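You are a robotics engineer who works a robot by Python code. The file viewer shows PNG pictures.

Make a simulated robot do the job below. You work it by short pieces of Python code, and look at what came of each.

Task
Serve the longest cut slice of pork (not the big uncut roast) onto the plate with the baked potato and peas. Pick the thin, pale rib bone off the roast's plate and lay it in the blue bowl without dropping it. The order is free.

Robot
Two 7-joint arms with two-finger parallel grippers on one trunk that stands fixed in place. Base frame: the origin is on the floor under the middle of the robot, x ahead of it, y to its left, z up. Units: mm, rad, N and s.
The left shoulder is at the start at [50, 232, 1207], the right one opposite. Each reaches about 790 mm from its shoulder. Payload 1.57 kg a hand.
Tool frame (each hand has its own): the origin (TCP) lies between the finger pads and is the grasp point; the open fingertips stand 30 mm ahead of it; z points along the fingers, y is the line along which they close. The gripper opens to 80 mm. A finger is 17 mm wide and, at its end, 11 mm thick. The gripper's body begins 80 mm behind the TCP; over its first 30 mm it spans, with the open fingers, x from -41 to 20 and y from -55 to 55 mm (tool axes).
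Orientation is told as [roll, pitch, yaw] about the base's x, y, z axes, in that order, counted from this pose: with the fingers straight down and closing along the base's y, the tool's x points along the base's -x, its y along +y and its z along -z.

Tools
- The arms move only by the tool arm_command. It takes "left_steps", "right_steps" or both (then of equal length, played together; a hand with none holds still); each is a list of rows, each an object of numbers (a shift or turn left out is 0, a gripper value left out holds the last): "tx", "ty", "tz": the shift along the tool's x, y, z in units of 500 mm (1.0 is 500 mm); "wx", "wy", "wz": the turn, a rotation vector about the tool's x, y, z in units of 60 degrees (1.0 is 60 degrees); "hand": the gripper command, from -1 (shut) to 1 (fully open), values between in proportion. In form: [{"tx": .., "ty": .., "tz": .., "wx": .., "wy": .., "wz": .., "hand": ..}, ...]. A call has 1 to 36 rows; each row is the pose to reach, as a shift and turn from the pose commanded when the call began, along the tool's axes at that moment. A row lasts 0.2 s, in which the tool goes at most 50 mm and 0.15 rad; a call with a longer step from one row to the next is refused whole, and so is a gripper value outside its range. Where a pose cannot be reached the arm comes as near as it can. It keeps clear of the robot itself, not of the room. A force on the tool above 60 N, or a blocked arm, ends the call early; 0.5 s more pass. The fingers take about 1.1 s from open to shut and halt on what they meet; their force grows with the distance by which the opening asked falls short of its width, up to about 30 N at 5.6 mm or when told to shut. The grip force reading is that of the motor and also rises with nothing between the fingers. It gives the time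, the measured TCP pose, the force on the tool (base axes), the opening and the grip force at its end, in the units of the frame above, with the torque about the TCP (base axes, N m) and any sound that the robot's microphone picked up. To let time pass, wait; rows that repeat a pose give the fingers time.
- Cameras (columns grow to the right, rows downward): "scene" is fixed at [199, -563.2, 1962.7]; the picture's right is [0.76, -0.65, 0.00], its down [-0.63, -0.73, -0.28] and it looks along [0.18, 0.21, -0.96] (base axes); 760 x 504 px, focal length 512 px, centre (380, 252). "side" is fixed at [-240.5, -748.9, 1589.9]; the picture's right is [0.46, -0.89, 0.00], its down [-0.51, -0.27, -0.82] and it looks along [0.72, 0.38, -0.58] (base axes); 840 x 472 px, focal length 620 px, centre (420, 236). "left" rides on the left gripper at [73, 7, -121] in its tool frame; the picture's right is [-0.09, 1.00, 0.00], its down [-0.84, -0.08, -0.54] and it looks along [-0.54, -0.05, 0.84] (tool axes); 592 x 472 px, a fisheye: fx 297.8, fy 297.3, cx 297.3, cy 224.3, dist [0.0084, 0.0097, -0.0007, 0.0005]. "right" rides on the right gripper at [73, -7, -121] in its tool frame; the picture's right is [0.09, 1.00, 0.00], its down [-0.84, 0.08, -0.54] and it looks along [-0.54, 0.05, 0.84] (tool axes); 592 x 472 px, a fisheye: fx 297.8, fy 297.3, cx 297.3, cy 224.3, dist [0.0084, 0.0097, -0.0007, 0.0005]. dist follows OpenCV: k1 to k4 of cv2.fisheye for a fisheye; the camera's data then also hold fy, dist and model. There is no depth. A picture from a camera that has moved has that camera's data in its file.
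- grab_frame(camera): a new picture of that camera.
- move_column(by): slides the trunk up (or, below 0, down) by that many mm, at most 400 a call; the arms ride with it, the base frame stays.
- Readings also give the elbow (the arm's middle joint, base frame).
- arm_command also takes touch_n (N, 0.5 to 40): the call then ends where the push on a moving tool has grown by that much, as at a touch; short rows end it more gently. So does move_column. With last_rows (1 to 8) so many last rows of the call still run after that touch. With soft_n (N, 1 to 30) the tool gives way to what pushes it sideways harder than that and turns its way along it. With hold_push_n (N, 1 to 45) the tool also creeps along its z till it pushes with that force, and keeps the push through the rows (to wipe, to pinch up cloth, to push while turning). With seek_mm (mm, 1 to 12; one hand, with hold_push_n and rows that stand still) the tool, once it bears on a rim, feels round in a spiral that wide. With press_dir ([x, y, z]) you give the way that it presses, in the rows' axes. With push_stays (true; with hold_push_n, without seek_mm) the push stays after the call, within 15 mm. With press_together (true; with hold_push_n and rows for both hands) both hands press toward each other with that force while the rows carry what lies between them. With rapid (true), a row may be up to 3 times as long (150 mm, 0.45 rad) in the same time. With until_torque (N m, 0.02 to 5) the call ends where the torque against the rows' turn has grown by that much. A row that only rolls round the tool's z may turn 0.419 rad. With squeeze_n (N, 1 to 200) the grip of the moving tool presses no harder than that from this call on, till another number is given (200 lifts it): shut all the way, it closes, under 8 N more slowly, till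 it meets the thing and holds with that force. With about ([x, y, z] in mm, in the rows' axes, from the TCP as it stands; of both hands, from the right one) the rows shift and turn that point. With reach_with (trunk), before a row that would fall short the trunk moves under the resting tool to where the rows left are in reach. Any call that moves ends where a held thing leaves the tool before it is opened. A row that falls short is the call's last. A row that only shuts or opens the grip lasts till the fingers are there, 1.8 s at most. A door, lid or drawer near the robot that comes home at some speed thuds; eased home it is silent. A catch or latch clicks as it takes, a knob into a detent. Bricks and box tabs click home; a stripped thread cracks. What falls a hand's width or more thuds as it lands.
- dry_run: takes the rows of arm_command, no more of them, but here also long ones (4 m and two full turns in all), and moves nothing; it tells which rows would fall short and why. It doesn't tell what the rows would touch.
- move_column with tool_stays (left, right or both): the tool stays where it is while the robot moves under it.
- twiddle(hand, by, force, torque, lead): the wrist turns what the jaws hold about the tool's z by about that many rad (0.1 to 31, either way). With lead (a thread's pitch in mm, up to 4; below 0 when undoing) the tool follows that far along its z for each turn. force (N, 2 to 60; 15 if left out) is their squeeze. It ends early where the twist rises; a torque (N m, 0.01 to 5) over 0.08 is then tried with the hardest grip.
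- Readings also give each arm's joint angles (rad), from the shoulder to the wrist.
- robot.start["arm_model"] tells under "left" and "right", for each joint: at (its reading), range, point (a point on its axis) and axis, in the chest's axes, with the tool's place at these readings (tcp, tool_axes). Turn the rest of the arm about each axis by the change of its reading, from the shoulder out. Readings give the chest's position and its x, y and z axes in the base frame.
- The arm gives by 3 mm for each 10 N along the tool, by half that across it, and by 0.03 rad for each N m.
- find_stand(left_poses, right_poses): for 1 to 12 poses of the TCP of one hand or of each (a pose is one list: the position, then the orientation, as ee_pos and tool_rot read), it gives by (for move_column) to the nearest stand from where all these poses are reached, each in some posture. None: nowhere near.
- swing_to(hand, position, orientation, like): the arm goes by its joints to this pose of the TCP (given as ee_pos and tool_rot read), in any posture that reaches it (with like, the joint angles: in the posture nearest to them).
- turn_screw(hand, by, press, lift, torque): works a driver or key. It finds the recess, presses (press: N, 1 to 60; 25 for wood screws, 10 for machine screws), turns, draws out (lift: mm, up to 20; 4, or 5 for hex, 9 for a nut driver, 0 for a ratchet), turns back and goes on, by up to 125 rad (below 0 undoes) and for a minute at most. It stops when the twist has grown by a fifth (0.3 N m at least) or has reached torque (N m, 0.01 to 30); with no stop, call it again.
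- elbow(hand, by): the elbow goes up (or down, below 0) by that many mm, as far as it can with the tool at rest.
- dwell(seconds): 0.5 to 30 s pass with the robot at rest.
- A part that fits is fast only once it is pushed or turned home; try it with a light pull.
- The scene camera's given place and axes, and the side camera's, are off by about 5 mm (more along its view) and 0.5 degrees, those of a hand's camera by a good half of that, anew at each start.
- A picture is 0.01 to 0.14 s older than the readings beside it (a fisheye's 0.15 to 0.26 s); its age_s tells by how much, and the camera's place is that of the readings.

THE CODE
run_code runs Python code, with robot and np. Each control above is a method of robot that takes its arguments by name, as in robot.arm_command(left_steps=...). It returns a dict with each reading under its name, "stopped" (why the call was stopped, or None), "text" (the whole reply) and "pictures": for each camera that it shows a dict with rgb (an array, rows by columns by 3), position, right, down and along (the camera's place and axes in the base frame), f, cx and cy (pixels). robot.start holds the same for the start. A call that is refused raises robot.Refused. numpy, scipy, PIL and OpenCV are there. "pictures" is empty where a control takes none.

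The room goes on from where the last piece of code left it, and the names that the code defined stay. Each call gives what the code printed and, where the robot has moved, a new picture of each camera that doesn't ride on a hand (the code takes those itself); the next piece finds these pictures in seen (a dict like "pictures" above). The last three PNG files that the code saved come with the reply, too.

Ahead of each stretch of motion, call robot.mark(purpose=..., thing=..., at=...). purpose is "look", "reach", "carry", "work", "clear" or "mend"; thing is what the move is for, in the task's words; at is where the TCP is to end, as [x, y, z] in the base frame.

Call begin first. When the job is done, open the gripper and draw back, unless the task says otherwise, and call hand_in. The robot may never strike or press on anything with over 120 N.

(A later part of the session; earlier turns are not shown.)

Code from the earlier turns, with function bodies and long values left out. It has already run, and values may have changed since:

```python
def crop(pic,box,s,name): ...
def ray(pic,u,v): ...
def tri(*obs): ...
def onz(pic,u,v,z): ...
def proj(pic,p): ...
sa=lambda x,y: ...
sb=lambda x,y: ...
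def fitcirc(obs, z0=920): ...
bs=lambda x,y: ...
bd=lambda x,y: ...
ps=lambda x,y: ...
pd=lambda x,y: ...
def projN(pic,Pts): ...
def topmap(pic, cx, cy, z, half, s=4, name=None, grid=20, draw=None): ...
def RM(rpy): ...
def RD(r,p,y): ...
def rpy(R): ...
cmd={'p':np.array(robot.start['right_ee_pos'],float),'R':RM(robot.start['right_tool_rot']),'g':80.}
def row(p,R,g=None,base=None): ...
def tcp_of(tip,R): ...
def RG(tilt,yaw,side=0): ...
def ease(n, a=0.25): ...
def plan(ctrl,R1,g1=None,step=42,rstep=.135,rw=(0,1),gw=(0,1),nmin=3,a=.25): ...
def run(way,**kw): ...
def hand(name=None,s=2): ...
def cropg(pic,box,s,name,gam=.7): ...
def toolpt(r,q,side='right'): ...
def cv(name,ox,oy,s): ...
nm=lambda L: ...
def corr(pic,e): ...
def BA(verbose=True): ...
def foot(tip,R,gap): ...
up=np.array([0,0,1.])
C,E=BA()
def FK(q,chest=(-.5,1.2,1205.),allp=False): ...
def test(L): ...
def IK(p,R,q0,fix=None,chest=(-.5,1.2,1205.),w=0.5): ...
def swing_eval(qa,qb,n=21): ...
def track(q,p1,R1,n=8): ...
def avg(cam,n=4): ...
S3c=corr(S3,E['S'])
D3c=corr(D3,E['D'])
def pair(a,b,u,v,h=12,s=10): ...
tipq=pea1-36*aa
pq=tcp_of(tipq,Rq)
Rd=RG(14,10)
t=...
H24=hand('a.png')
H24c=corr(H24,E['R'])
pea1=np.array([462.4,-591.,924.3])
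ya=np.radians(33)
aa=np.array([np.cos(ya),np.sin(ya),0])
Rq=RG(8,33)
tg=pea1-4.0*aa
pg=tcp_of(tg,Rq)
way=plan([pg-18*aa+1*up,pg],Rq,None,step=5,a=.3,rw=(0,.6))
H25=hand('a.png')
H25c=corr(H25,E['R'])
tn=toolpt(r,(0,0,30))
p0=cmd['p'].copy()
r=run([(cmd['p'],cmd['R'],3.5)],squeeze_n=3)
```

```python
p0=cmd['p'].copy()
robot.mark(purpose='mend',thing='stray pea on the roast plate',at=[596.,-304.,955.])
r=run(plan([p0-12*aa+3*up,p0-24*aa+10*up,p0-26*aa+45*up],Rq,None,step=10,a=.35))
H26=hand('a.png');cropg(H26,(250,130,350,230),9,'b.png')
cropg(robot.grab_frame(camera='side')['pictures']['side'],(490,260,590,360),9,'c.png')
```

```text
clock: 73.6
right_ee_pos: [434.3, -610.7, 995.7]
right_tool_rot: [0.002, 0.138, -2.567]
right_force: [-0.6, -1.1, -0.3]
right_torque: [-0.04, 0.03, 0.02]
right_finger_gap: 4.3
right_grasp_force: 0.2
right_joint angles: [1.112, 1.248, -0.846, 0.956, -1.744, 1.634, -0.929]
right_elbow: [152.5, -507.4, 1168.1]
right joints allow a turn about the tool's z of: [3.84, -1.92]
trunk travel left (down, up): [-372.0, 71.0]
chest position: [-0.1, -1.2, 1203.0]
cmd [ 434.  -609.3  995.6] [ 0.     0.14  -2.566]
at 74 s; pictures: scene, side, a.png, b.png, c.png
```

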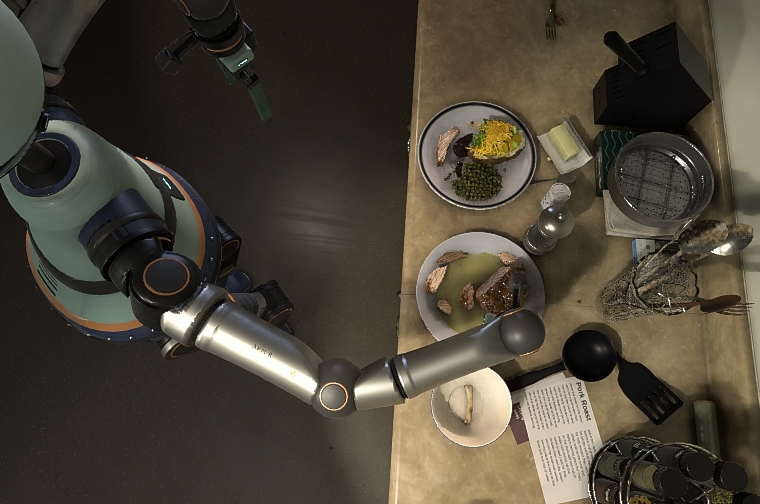

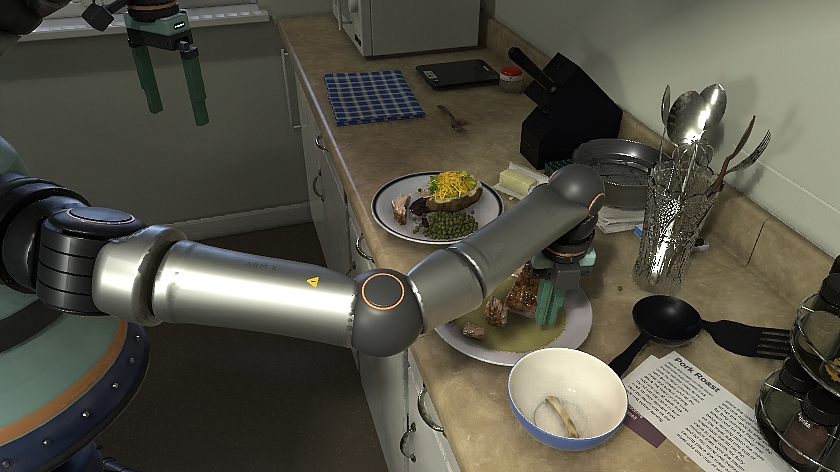

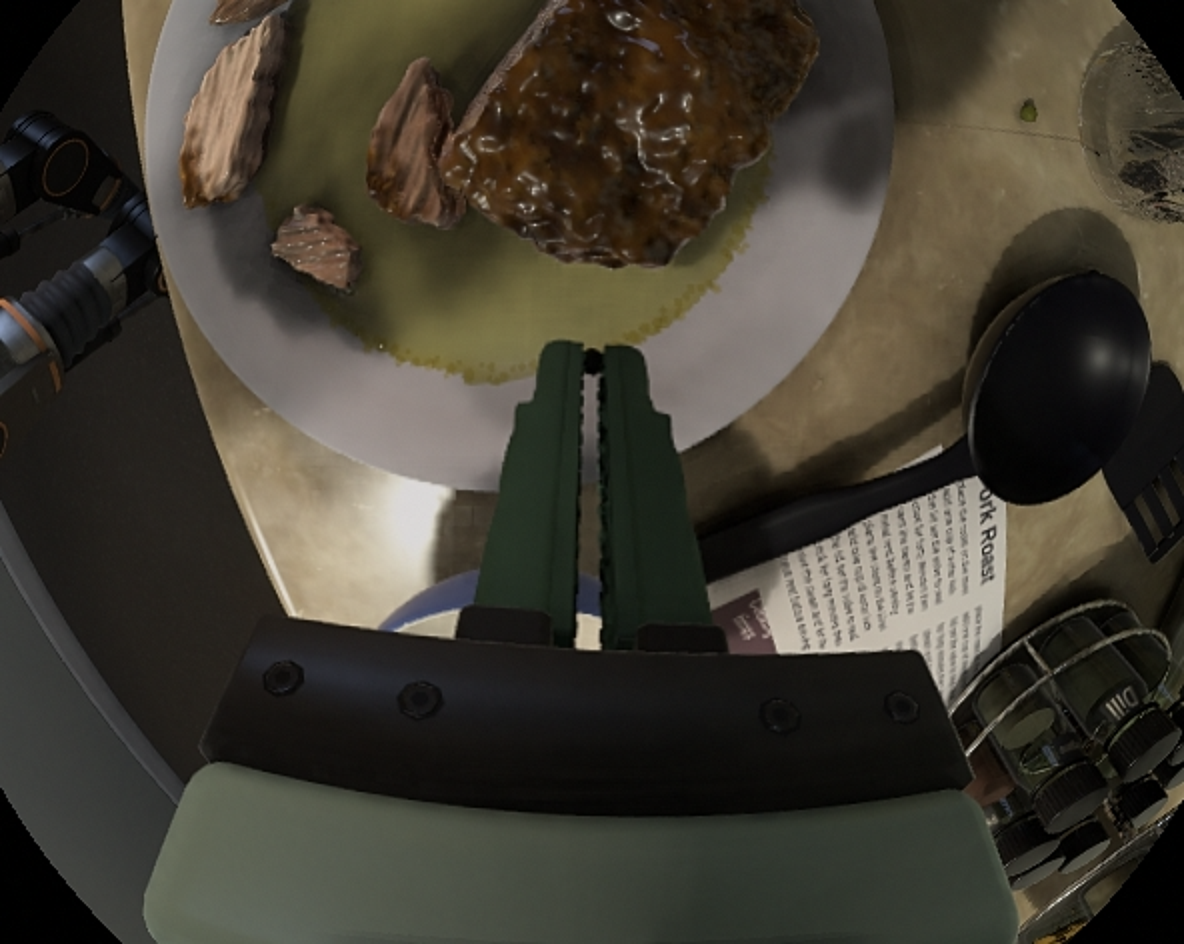

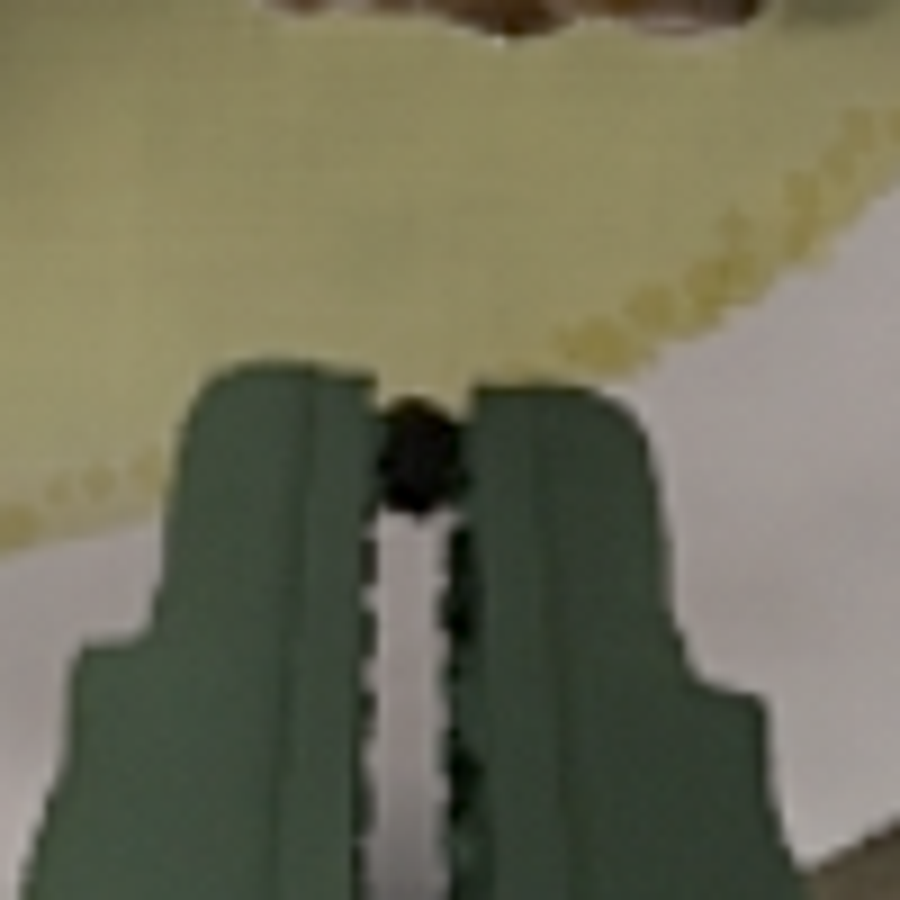

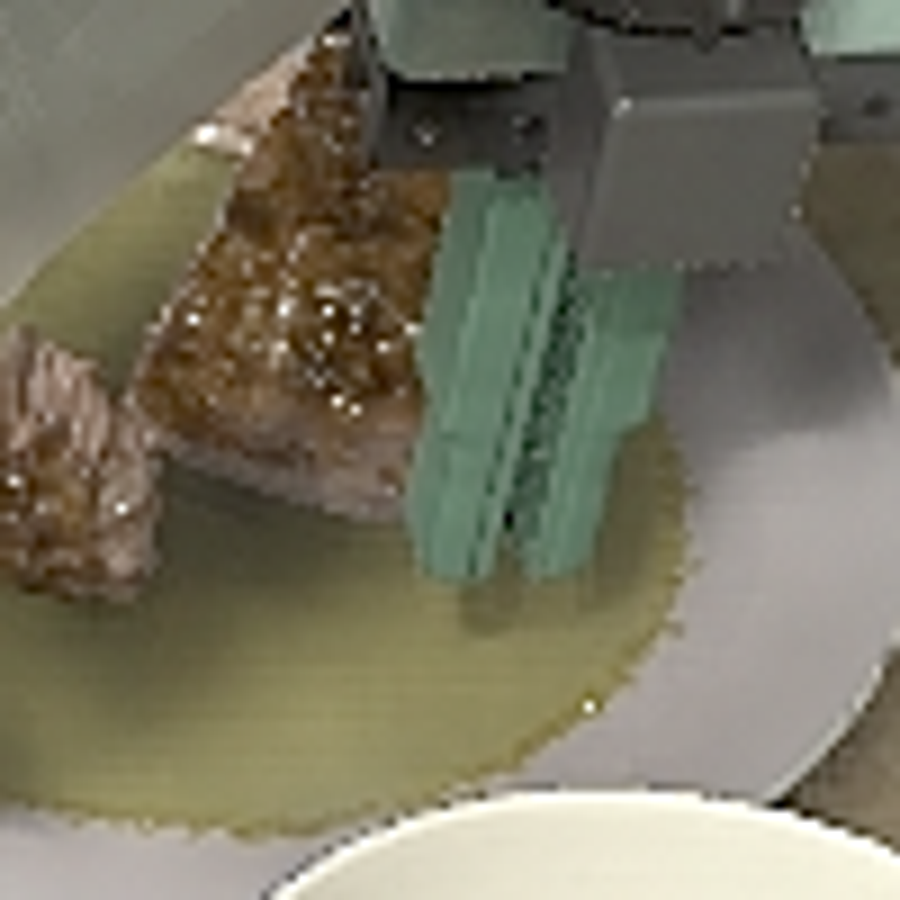

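```python
Rd=RG(12,15);tipd=np.array([589.,-298,929.]);pd_=tcp_of(tipd,Rd);hd=pd_+12*up;p0=cmd['p'].copy()
way=plan([p0+np.array([-5,10,65]),hd+np.array([-70,-110,85]),hd+60*up,hd],Rd,None,step=38,a=.3,rw=(.1,.9))
print([ (p+30*R[:,2]).round(0).tolist() for p,R,_ in way])
t=robot.dry_run(right_steps=[row(*w) for w in way+[(pd_-4*up,Rd,None)]])['text'];print(t)
robot.mark(purpose='mend',thing='stray pea on the roast plate',at=[float(x) for x in pd_])
if t.startswith('every'):
    r=run(way)
    H27=hand('a.png');H27c=corr(H27,E['R']);tn=toolpt(r,(0,0,30));Rn=RM(r['right_tool_rot']);print(tn)
    topmap(H27c,615,-300,925,55,9,'b.png',grid=10,draw=foot(tn,Rn,12))
```

```text
[[437.0, -606.0, 969.0], [438.0, -602.0, 978.0], [443.0, -586.0, 993.0], [454.0, -559.0, 1004.0], [468.0, -526.0, 1011.0], [484.0, -493.0, 1013.0], [500.0, -461.0, 1014.0], [516.0, -428.0, 1011.0], [533.0, -396.0, 1007.0], [550.0, -365.0, 999.0], [567.0, -335.0, 988.0], [581.0, -312.0, 972.0], [588.0, -300.0, 954.0], [589.0, -298.0, 944.0], [589.0, -298.0, 941.0]]
every row is in reach
clock: 77.2
right_ee_pos: [581.5, -300.3, 969.0]
right_tool_rot: [-0.002, 0.205, -2.874]
right_force: [-0.3, 0.2, -0.3]
right_torque: [0.0, 0.02, 0.02]
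right_finger_gap: 4.3
right_grasp_force: 0.1
right_joint angles: [1.182, 0.679, -0.967, 1.22, -2.007, 1.578, 0.136]
right_elbow: [278.5, -403.8, 1124.1]
right joints allow a turn about the tool's z of: [3.142, -3.142]
trunk travel left (down, up): [-372.0, 71.0]
chest position: [-0.1, -1.2, 1203.0]
cmd [ 583.  -299.6  970.3] [ 0.     0.209 -2.88 ]
[ 587.37379107 -298.6273796   939.62822921]
at 77 s; pictures: scene, side, a.png, b.png
```

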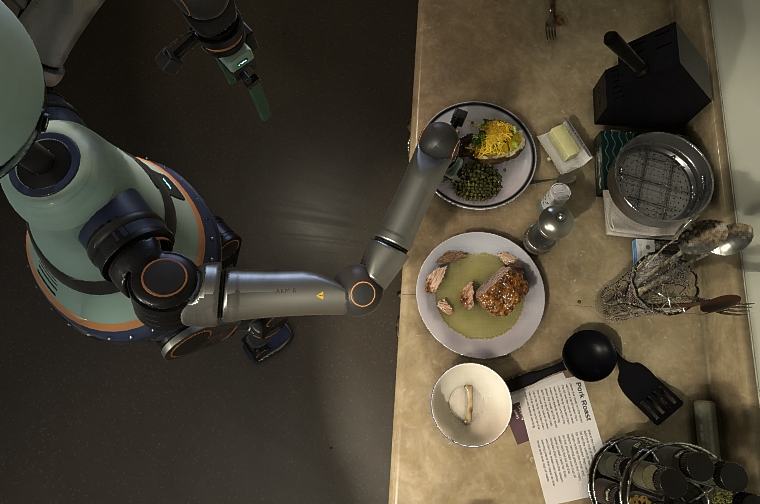

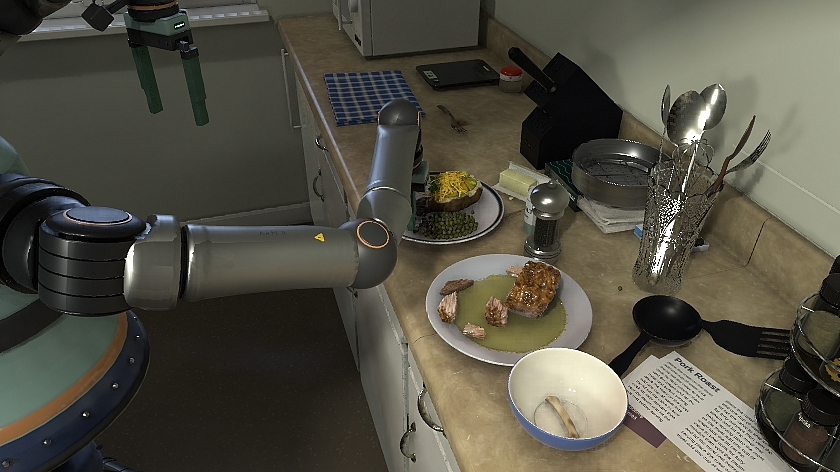

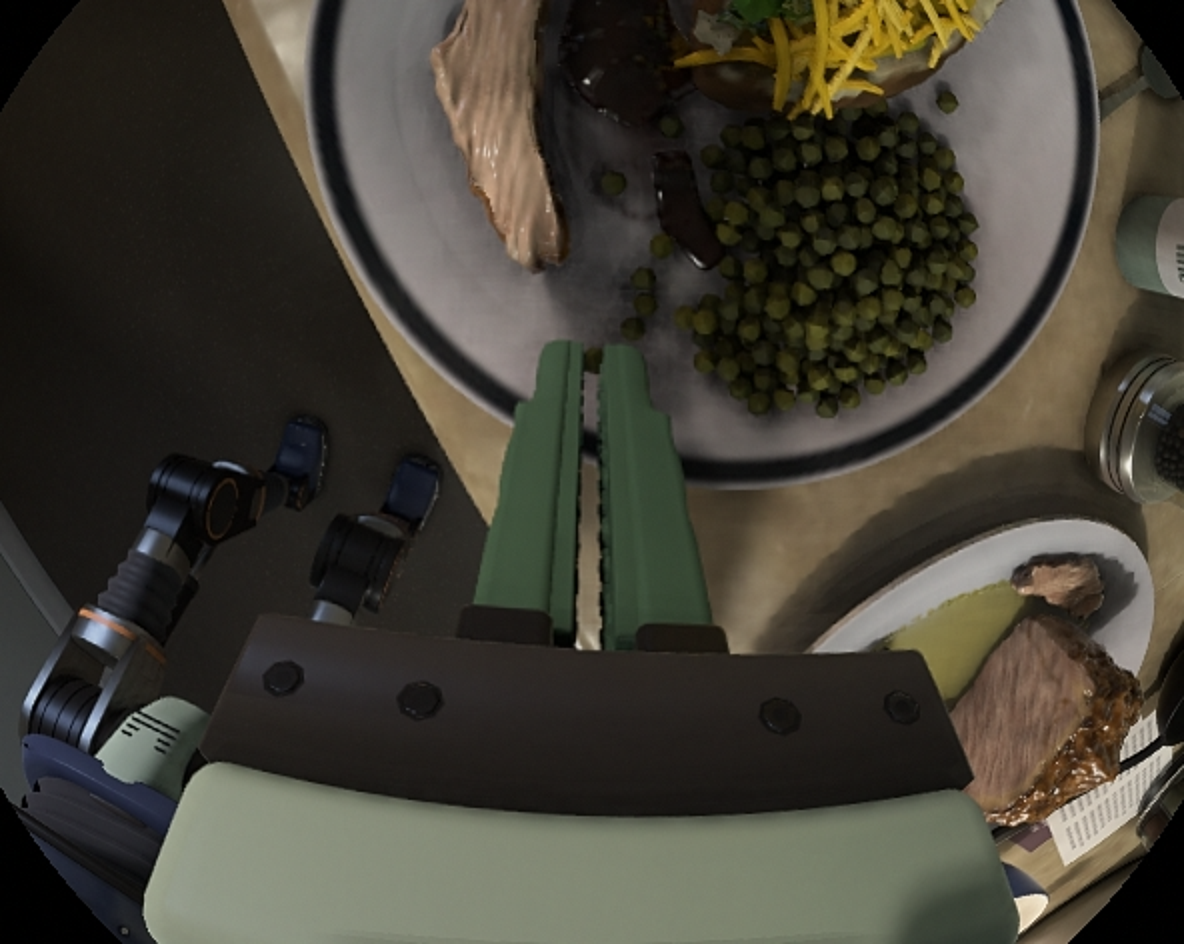

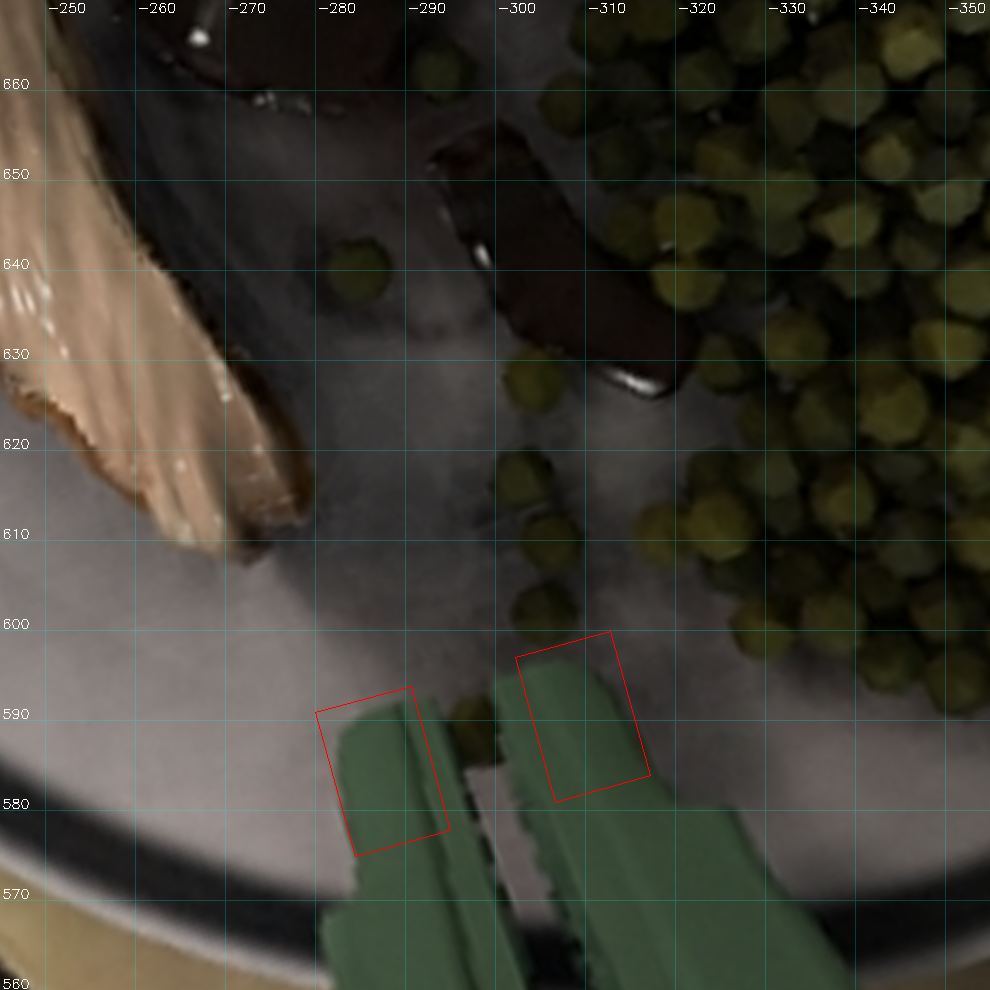

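```python
p0=cmd['p'].copy();p1=tcp_of([595.5,-284.5,930.5],Rd)
robot.mark(purpose='mend',thing='stray pea on the roast plate',at=[float(x) for x in p1])
d=p1-p0
r=run([(p0+d*np.array([a,a,b]),Rd,None) for a,b in [(.2,.08),(.5,.25),(.8,.45),(1,.65),(1,.8),(1,.9),(1,1)]],touch_n=2.0)
print(toolpt(r,(0,0,30)))
r=run([(cmd['p'],cmd['R'],11.)])
H28=hand('a.png')
# counter pea from three hand views and the scene camera
cropg(H24,(520,50,560,90),10,'b.png');cropg(H26,(495,35,535,75),10,'c.png')
```

```text
clock: 79.2
right_ee_pos: [587.3, -284.5, 961.8]
right_tool_rot: [-0.002, 0.205, -2.874]
right_force: [0.0, -0.1, 0.4]
right_torque: [-0.02, 0.04, 0.03]
right_finger_gap: 4.2
right_grasp_force: 0.0
right_joint angles: [1.182, 0.639, -0.979, 1.192, -2.023, 1.56, 0.148]
right_elbow: [282.9, -395.3, 1119.6]
right joints allow a turn about the tool's z of: [3.142, -3.142]
trunk travel left (down, up): [-372.0, 71.0]
chest position: [-0.1, -1.2, 1203.0]
stopped in row 7 (right hand): the force on the tool changed by as much as was asked; the commanded pose now lies on the row's line, as far along as the tool got
cmd [ 587.3 -284.5  961.8] [-2.000e-03  2.050e-01 -2.874e+00]
[ 593.17379107 -282.8273796   932.42822921]
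clock: 79.8
right_ee_pos: [588.4, -286.3, 962.1]
right_tool_rot: [-0.001, 0.206, -2.874]
right_force: [1.9, -2.2, 0.5]
right_mean force: [0.98, -1.08, 0.8]
right_torque: [-0.04, 0.0, -0.01]
right_finger_gap: 11.0
right_grasp_force: 0.0
right_joint angles: [1.183, 0.641, -0.979, 1.192, -2.025, 1.56, 0.148]
right_elbow: [280.0, -395.6, 1118.7]
right joints allow a turn about the tool's z of: [3.142, -3.142]
trunk travel left (down, up): [-372.0, 71.0]
chest position: [-0.1, -1.3, 1203.0]
cmd [ 587.3 -284.5  961.8] [-2.000e-03  2.050e-01 -2.874e+00]
at 80 s; pictures: scene, side, a.png, b.png, c.png
```

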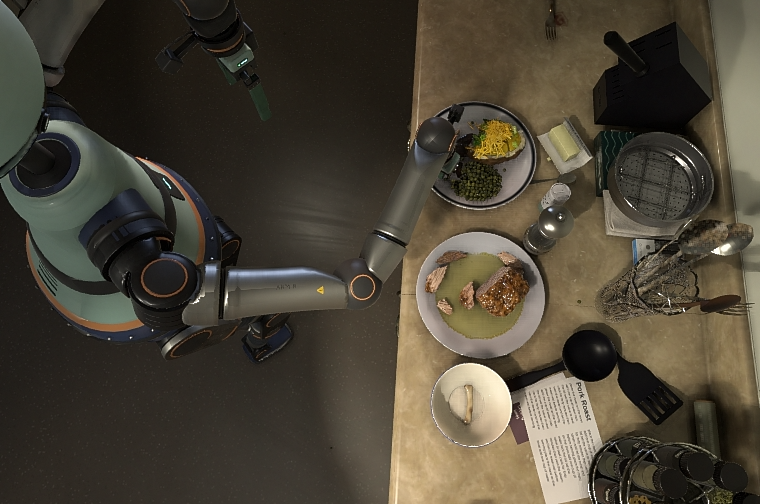

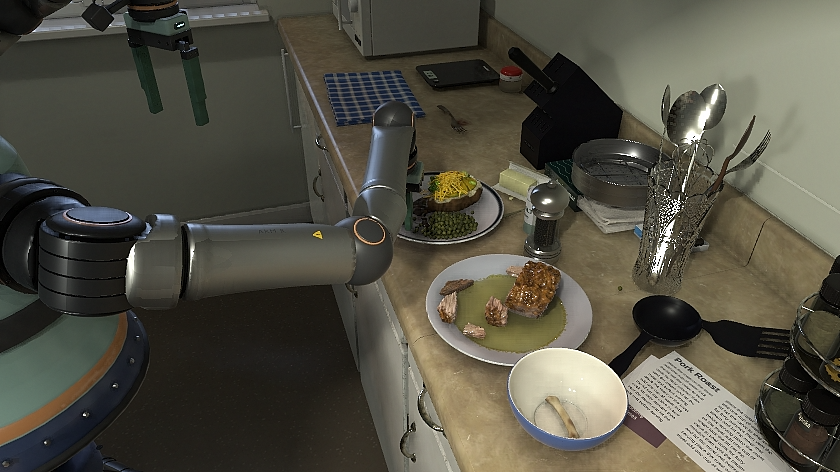

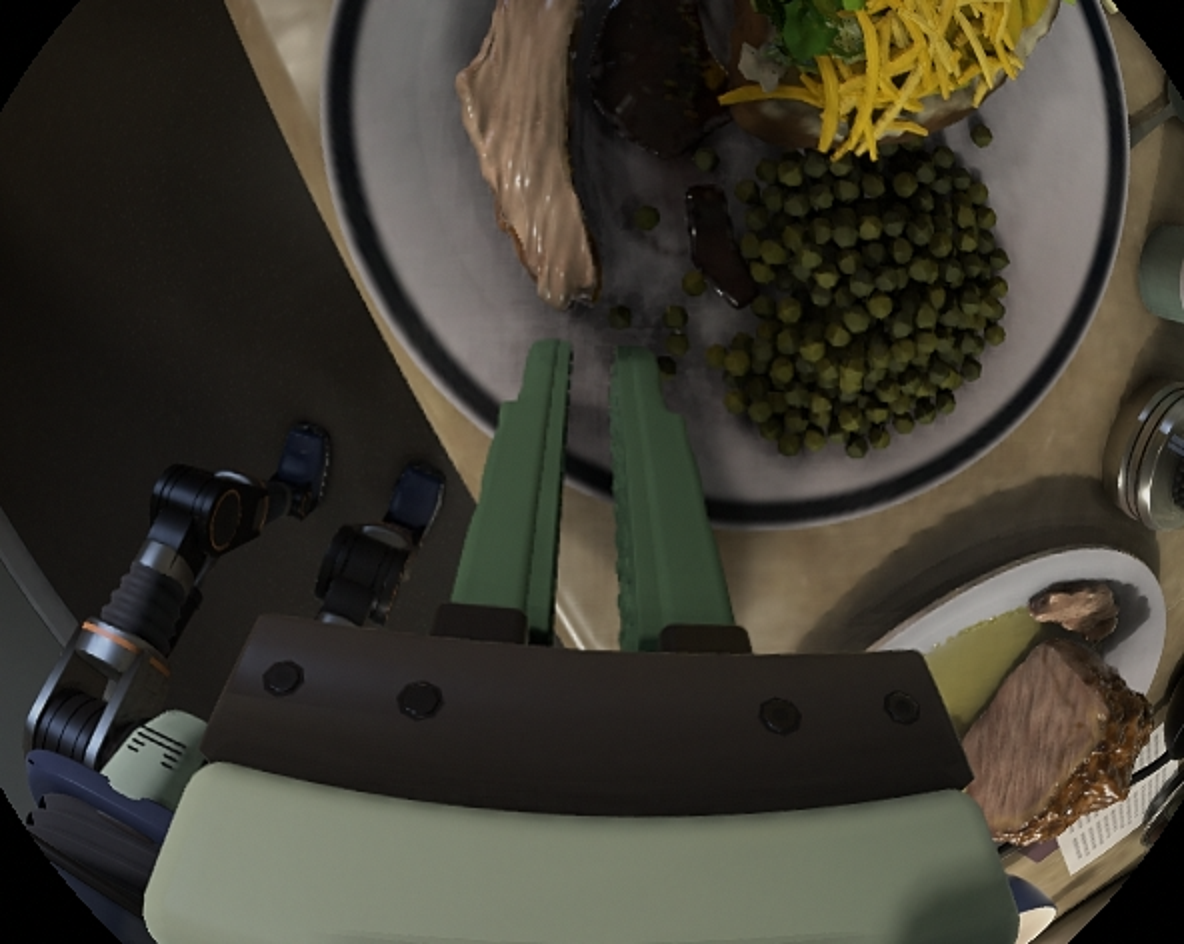

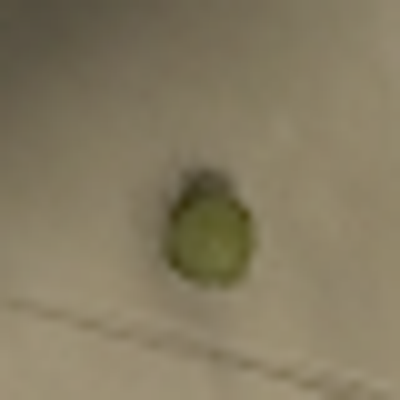

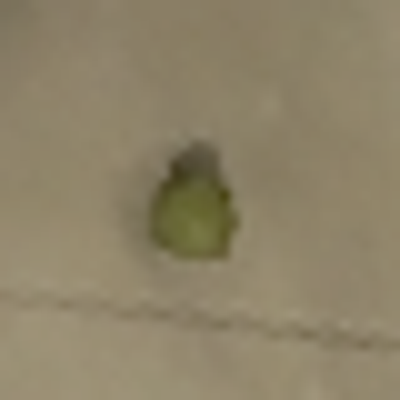

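```python
obs=[(H24c,520+20.9-.5,50+24.0-.5),(corr(H26,E['R']),495+19.3-.5,35+21.8-.5),(H25c,1092/2-.5,181/2-.5),(S3c,579,301.2)]
pea2,er=tri(*obs);print(pea2,er)
print('vase',tri((S3c,622,300),(D3c,657,278)),'ladle',tri((S3c,590,356),(D3c,666,315)),'mill top',tri((C['S'],)+ps(828,686)[1:],(C['D'],)+pd(960,160)[1:]))
# roast top heights from stereo
S5=avg('scene',2);D5=avg('side',2)
topmap(corr(S5,E['S']),570,-660,915,190,2.6,'a.png',grid=20,draw=[[pea2+[-4,-4,0],pea2+[4,-4,0],pea2+[4,4,0],pea2+[-4,4,0]]])
cropg(D5,(480,170,760,380),4,'b.png')
for z in (955,965,975,985): print(z,onz(corr(D5,E['D']),556,272,z).round(),onz(corr(D5,E['D']),530,262,z).round(),onz(corr(S5,E['S']),528,287,z).round())
```

```text
[ 624.2 -684.4  915. ] [0.7, 1.0, 0.7, 0.2]
vase (array([ 698.5, -740. ,  899.6]), [3.2, 3.2]) ladle (array([ 547.7, -767.2,  947.7]), [0.9, 0.9]) mill top (array([ 653.3, -537.3, 1064.7]), [1.2, 1.2])
955 [ 562. -589.  955.] [ 568. -542.  955.] [ 552. -594.  955.]
965 [ 550. -591.  965.] [ 556. -545.  965.] [ 549. -593.  965.]
975 [ 537. -594.  975.] [ 543. -549.  975.] [ 545. -593.  975.]
985 [ 525. -596.  985.] [ 530. -552.  985.] [ 542. -593.  985.]
at 80 s; pictures: a.png, b.png
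```

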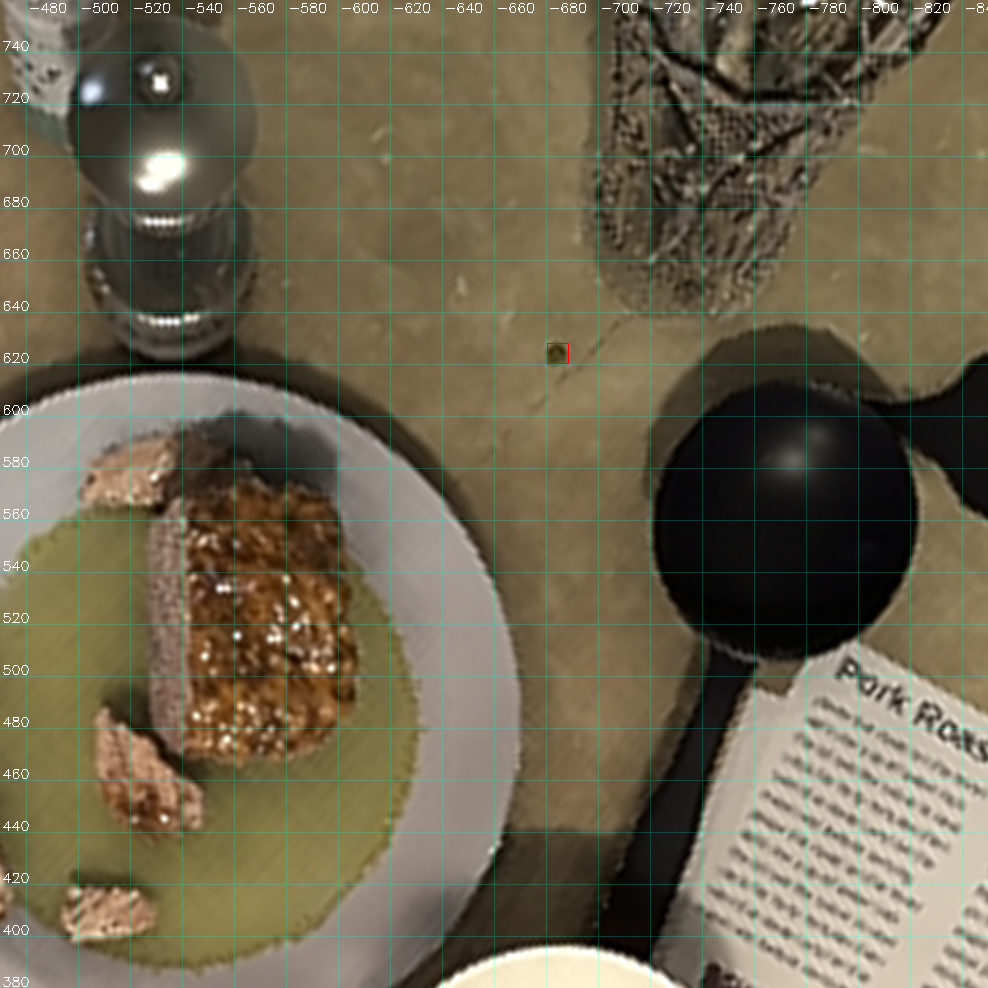

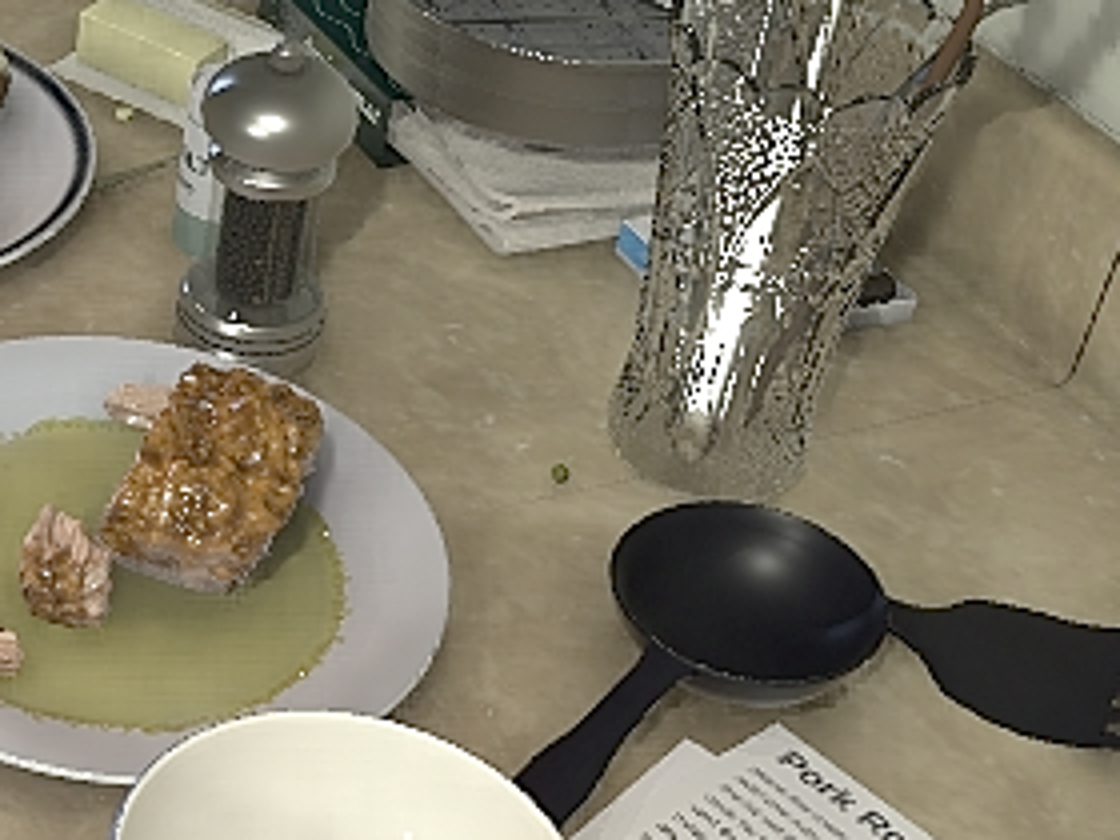

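```python
def boxpts(x0,x1,y0,y1,z0,z1,n=6):
    g=np.stack(np.meshgrid(np.linspace(x0,x1,n),np.linspace(y0,y1,n+3),np.linspace(z0,z1,n)),-1).reshape(-1,3);return g
th=np.linspace(0,2*np.pi,16,endpoint=False)
cyl=np.array([[46*np.cos(t),46*np.sin(t),z] for t in th for z in np.linspace(-255,-135,6)])
GP={'fing':np.vstack([boxpts(-9,9,-20,20,0,20),boxpts(-11,11,-30,30,-80,0)]),'body':boxpts(-22,22,-55,55,-135,-80),'box':boxpts(-41,-20,-20,20,-125,-80),'wrist':cyl,'cam':boxpts(50,100,-30,20,-150,-105)}
def dbox(P,lo,hi): return np.linalg.norm(np.maximum(np.maximum(np.array(lo)-P,P-np.array(hi)),0),axis=1)
def dcyl(P,c,rad,top): return np.hypot(np.maximum(np.linalg.norm(P[:,:2]-c,axis=1)-rad,0),np.maximum(P[:,2]-top,0))
def clear(p,R):
    P_=np.vstack(list(GP.values()))@R.T+p
    return {'roast':min(dbox(P_,(455,-603,900),(565,-527,962)).min(),dbox(P_,(455,-590,900),(560,-535,977)).min()),'plate':dcyl(P_,(479.5,-538.5),132,934).min(),'mill':dcyl(P_,(653,-537),33,1070).min(),'vase':dcyl(P_,(680,-737),48,1250).min(),'ladle':dcyl(P_,(548,-767),52,952).min(),'bowl':dcyl(P_,(310,-678),77,982).min()}
qc=np.array(r['right_joint angles'])
def tip_for(R,t):
    # rear corner on the counter, pea inside the pad's corner
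    a=np.array([R[0,2],R[1,2],0]);a/=np.linalg.norm(a)
    corner=np.r_[pea2[:2],911.3]-1.0*a
    return corner+8.5*R[:,0]
for tilt in (45,50,55,60):
  for yaw in (-35,-28,-20,-12):
    R=RG(tilt,yaw);p=tcp_of(tip_for(R,tilt),R);o=[]
    for dz in (0,-80,-140):
        q,e=IK(p,R,np.array([1.0,.9,-1.0,.6,-1.6,1.0,0]),chest=(-.1,-1.2,1203.+dz));o.append((round(e,1),round(q[3],2)))
    print(tilt,yaw,o,{k:int(v) for k,v in clear(p,R).items()})
```

```text
45 -35 [(np.float64(0.0), np.float64(0.34)), (np.float64(0.0), np.float64(0.57)), (np.float64(0.0), np.float64(0.58))] {'roast': 7, 'plate': 30, 'mill': 49, 'vase': 23, 'ladle': 29, 'bowl': 109}
45 -28 [(np.float64(0.0), np.float64(0.18)), (np.float64(0.0), np.float64(0.52)), (np.float64(0.0), np.float64(0.53))] {'roast': 11, 'plate': 28, 'mill': 56, 'vase': 21, 'ladle': 26, 'bowl': 101}
45 -20 [(np.float64(5.8), np.float64(0.14)), (np.float64(0.0), np.float64(0.36)), (np.float64(0.0), np.float64(0.38))] {'roast': 12, 'plate': 26, 'mill': 66, 'vase': 18, 'ladle': 21, 'bowl': 90}
45 -12 [(np.float64(14.3), np.float64(0.14)), (np.float64(5.7), np.float64(0.14)), (np.float64(5.1), np.float64(0.14))] {'roast': 19, 'plate': 26, 'mill': 76, 'vase': 16, 'ladle': 15, 'bowl': 83}
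50 -35 [(np.float64(0.0), np.float64(0.58)), (np.float64(0.0), np.float64(0.75)), (np.float64(0.0), np.float64(0.78))] {'roast': 0, 'plate': 23, 'mill': 49, 'vase': 25, 'ladle': 29, 'bowl': 99}
50 -28 [(np.float64(0.0), np.float64(0.53)), (np.float64(0.0), np.float64(0.71)), (np.float64(0.0), np.float64(0.74))] {'roast': 1, 'plate': 23, 'mill': 58, 'vase': 23, 'ladle': 26, 'bowl': 86}
50 -20 [(np.float64(0.0), np.float64(0.34)), (np.float64(0.0), np.float64(0.61)), (np.float64(0.0), np.float64(0.64))] {'roast': 7, 'plate': 21, 'mill': 69, 'vase': 20, 'ladle': 21, 'bowl': 73}
50 -12 [(np.float64(7.2), np.float64(0.14)), (np.float64(0.0), np.float64(0.37)), (np.float64(0.0), np.float64(0.42))] {'roast': 12, 'plate': 21, 'mill': 81, 'vase': 17, 'ladle': 15, 'bowl': 65}
55 -35 [(np.float64(0.0), np.float64(0.7)), (np.float64(0.0), np.float64(0.87)), (np.float64(0.0), np.float64(0.91))] {'roast': 0, 'plate': 13, 'mill': 50, 'vase': 27, 'ladle': 29, 'bowl': 87}
55 -28 [(np.float64(0.0), np.float64(0.66)), (np.float64(0.0), np.float64(0.84)), (np.float64(0.0), np.float64(0.88))] {'roast': 0, 'plate': 13, 'mill': 60, 'vase': 25, 'ladle': 26, 'bowl': 70}
55 -20 [(np.float64(0.0), np.float64(0.53)), (np.float64(0.0), np.float64(0.74)), (np.float64(0.0), np.float64(0.79))] {'roast': 1, 'plate': 13, 'mill': 73, 'vase': 22, 'ladle': 21, 'bowl': 55}
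55 -12 [(np.float64(1.6), np.float64(0.14)), (np.float64(0.0), np.float64(0.56)), (np.float64(0.0), np.float64(0.62))] {'roast': 7, 'plate': 13, 'mill': 85, 'vase': 19, 'ladle': 13, 'bowl': 45}
60 -35 [(np.float64(0.0), np.float64(0.78)), (np.float64(0.0), np.float64(0.96)), (np.float64(0.0), np.float64(1.01))] {'roast': 0, 'plate': 4, 'mill': 51, 'vase': 28, 'ladle': 29, 'bowl': 76}
60 -28 [(np.float64(0.0), np.float64(0.74)), (np.float64(0.0), np.float64(0.92)), (np.float64(0.0), np.float64(0.97))] {'roast': 0, 'plate': 4, 'mill': 63, 'vase': 26, 'ladle': 26, 'bowl': 55}
60 -20 [(np.float64(0.0), np.float64(0.62)), (np.float64(0.0), np.float64(0.83)), (np.float64(0.0), np.float64(0.89))] {'roast': 0, 'plate': 4, 'mill': 76, 'vase': 24, 'ladle': 21, 'bowl': 37}
60 -12 [(np.float64(0.0), np.float64(0.34)), (np.float64(0.0), np.float64(0.67)), (np.float64(0.0), np.float64(0.74))] {'roast': 4, 'plate': 4, 'mill': 88, 'vase': 21, 'ladle': 10, 'bowl': 25}
at 80 s; pictures: none, as the robot has not moved
```

```python
Rv=RG(44,-28);tv=tip_for(Rv,44);pv=tcp_of(tv,Rv);av=np.array([np.cos(np.radians(-28)),np.sin(np.radians(-28)),0]);print(tv,clear(pv,Rv))
hv=pv+98*up-14*av;p0=cmd['p'].copy()
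way=plan([p0+85*up,np.array([500,-380,1075.]),np.array([490,-590,1065.]),hv],Rv,16,step=42,a=.25,rw=(.12,.85),gw=(.3,.7))
for p,R,_ in way: print((p+30*R[:,2]).round(0),{k:int(v) for k,v in clear(p,R).items()})
t=robot.dry_run(right_steps=[row(*w) for w in way+[(pv+78*up,Rv,None)]])['text'];print(t)
```

```text
[ 628.71573684 -686.80105987  917.20459615] {'roast': np.float64(13.609500240491569), 'plate': np.float64(29.497394895247588), 'mill': np.float64(56.436031102666746), 'vase': np.float64(21.321255457091638), 'ladle': np.float64(26.705244720781323), 'bowl': np.float64(104.44125217426532)}
[ 593. -283.  937.] {'roast': 195, 'plate': 117, 'mill': 172, 'vase': 357, 'ladle': 377, 'bowl': 345}
[ 591. -285.  952.] {'roast': 200, 'plate': 119, 'mill': 171, 'vase': 356, 'ladle': 379, 'bowl': 345}
[ 582. -297.  978.] {'roast': 201, 'plate': 119, 'mill': 162, 'vase': 346, 'ladle': 375, 'bowl': 337}
[ 569. -326. 1002.] {'roast': 180, 'plate': 106, 'mill': 150, 'vase': 325, 'ladle': 360, 'bowl': 311}
[ 556. -362. 1016.] {'roast': 155, 'plate': 97, 'mill': 140, 'vase': 300, 'ladle': 334, 'bowl': 280}
[ 547. -402. 1026.] {'roast': 126, 'plate': 98, 'mill': 118, 'vase': 276, 'ladle': 301, 'bowl': 250}
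[ 541. -443. 1031.] {'roast': 94, 'plate': 100, 'mill': 99, 'vase': 253, 'ladle': 267, 'bowl': 221}
[ 539. -485. 1034.] {'roast': 69, 'plate': 102, 'mill': 85, 'vase': 220, 'ladle': 230, 'bowl': 194}
[ 542. -527. 1034.] {'roast': 60, 'plate': 102, 'mill': 74, 'vase': 189, 'ladle': 193, 'bowl': 172}
[ 550. -569. 1033.] {'roast': 57, 'plate': 100, 'mill': 63, 'vase': 154, 'ladle': 157, 'bowl': 154}
[ 563. -609. 1030.] {'roast': 53, 'plate': 96, 'mill': 63, 'vase': 118, 'ladle': 122, 'bowl': 141}
[ 582. -645. 1025.] {'roast': 60, 'plate': 91, 'mill': 68, 'vase': 83, 'ladle': 94, 'bowl': 139}
[ 602. -668. 1019.] {'roast': 74, 'plate': 90, 'mill': 75, 'vase': 54, 'ladle': 79, 'bowl': 145}
[ 613. -678. 1016.] {'roast': 82, 'plate': 93, 'mill': 70, 'vase': 39, 'ladle': 74, 'bowl': 151}
[ 616. -680. 1015.] {'roast': 85, 'plate': 94, 'mill': 69, 'vase': 35, 'ladle': 74, 'bowl': 153}
every row is in reach
at 80 s; pictures: scene, side
```

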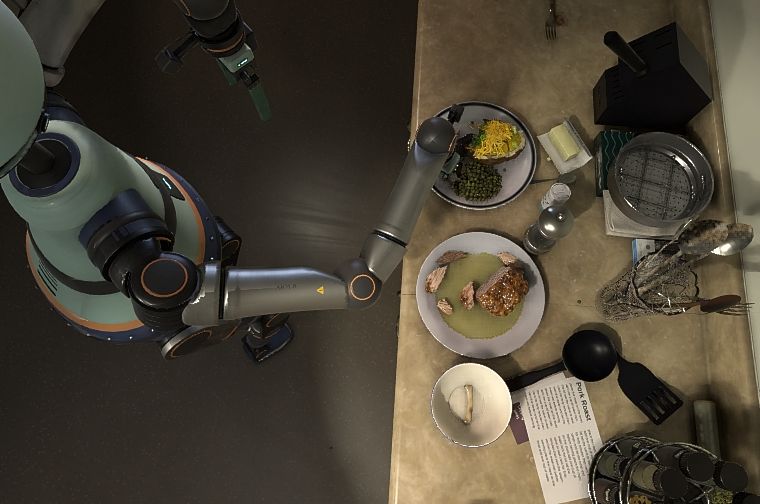

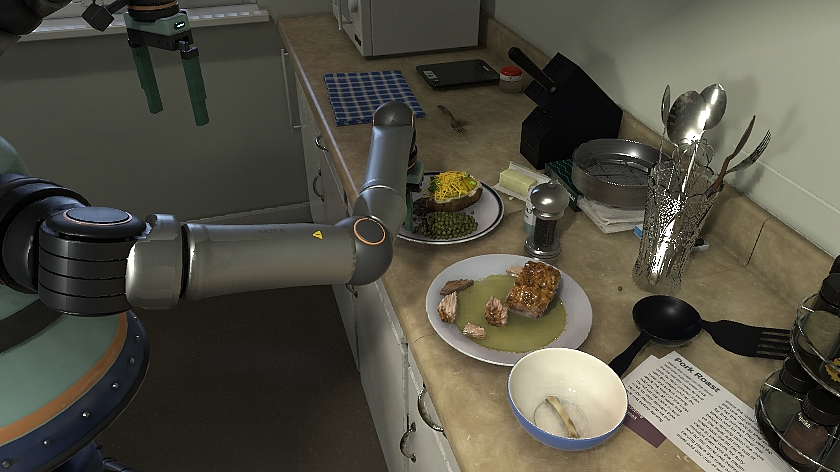

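```python
robot.mark(purpose='mend',thing='stray pea on the counter',at=[float(x) for x in pv])
r=run(way)
H29=hand('a.png');H29c=corr(H29,E['R']);print(toolpt(r,(0,0,30)),proj(H29c,pea2)*2)
q_=np.array(r['right_joint angles']);print([p.round() for p in FK(q_,chest=r['chest position'],allp=True)[2]])
```

```text
clock: 83.4
right_ee_pos: [598.8, -670.0, 1039.4]
right_tool_rot: [0.002, 0.773, 2.649]
right_force: [-0.2, -0.2, -0.9]
right_torque: [-0.02, 0.01, 0.01]
right_finger_gap: 15.7
right_grasp_force: 0.0
right_joint angles: [1.204, 0.984, -0.745, 0.695, -2.168, 0.958, 0.093]
right_elbow: [218.4, -467.1, 1154.3]
right joints allow a turn about the tool's z of: [2.967, -3.142]
trunk travel left (down, up): [-372.0, 71.0]
chest position: [-0.1, -1.2, 1203.0]
cmd [ 598.  -670.4 1036.8] [0.    0.768 2.653]
[ 617.22958158 -679.9596769  1017.92547186] [581.02520266 425.13716644]
[array([  50., -169., 1203.]), array([  50., -233., 1203.]), array([  96., -307., 1185.]), array([ 218., -471., 1154.]), array([ 295., -524., 1159.]), array([ 470., -601., 1189.]), array([ 504., -619., 1150.])]
at 83 s; pictures: scene, side, a.png
```

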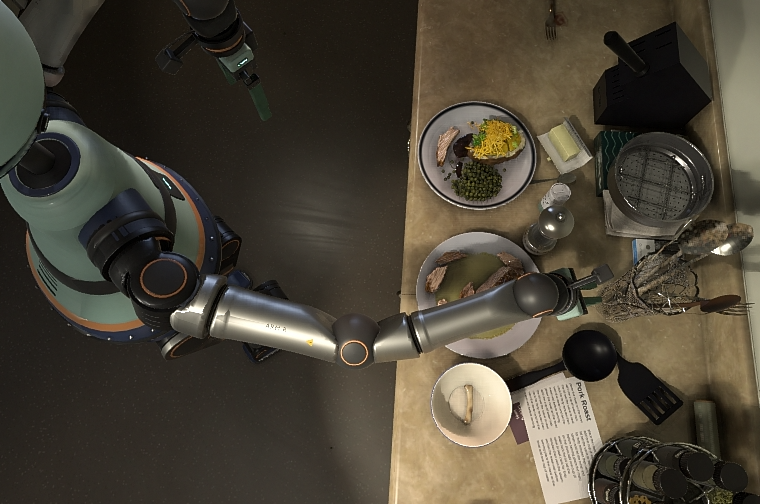

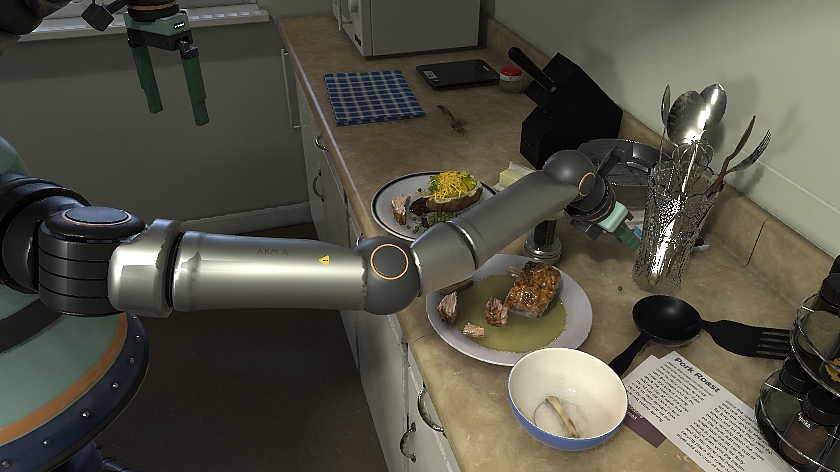

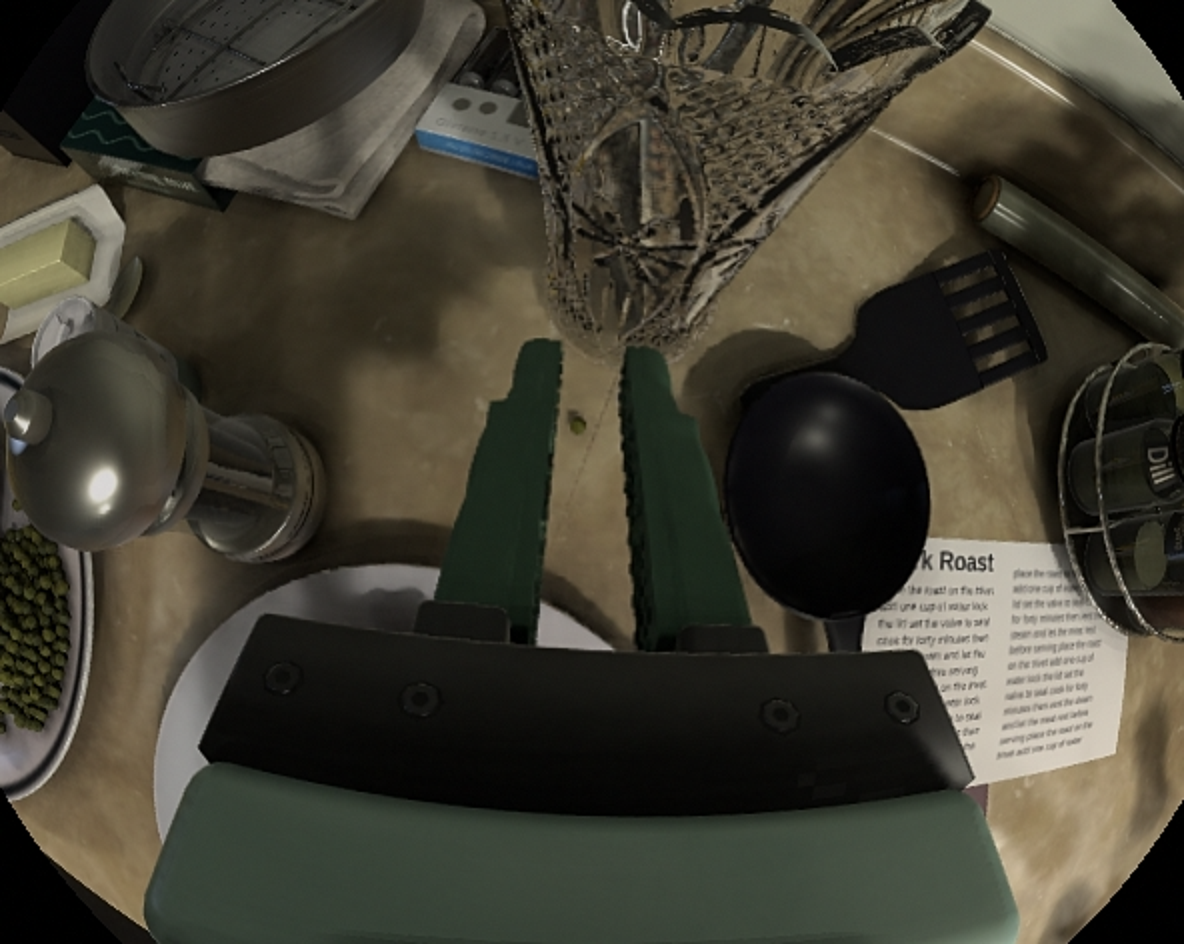

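```python
print(clear(np.array(r['right_ee_pos'])-80*up,RM(r['right_tool_rot'])))
r=robot.move_column(by=-80)
print('\n'.join(l for l in r['text'].split('\n') if not l.startswith('left')))
cmd['p']=cmd['p']-80*up
H30=hand('a.png');H30c=corr(H30,E['R']);tn=toolpt(r,(0,0,30));print(tn,proj(H30c,pea2))
cropg(H30,(255,130,335,210),10,'b.png')
cropg(robot.grab_frame(camera='side')['pictures']['side'],(500,190,680,340),6,'c.png')
```

```text
{'roast': np.float64(24.295414563475976), 'plate': np.float64(34.881355593667145), 'mill': np.float64(58.12652197973455), 'vase': np.float64(34.853206338999584), 'ladle': np.float64(27.853261278488866), 'bowl': np.float64(106.92329154155352)}
clock: 84.9
right_ee_pos: [598.6, -669.4, 959.3]
right_tool_rot: [0.002, 0.773, 2.649]
right_force: [0.5, -0.1, 0.1]
right_torque: [-0.03, -0.01, 0.02]
right_finger_gap: 15.7
right_grasp_force: 0.0
right_joint angles: [1.211, 0.988, -0.766, 0.695, -2.154, 0.955, 0.098]
right_elbow: [217.0, -468.7, 1076.3]
trunk travel left (down, up): [-292.0, 151.0]
chest position: [0.2, 0.0, 1122.4]
chest axes: [[1.0, 0.0, 0.0002], [0.0, 1.0, -0.0001], [-0.0002, 0.0001, 1.0]]
[ 617.02958158 -679.3596769   937.82547186] [293.94045034 185.05938657]
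at 85 s; pictures: scene, side, a.png, b.png, c.png
```

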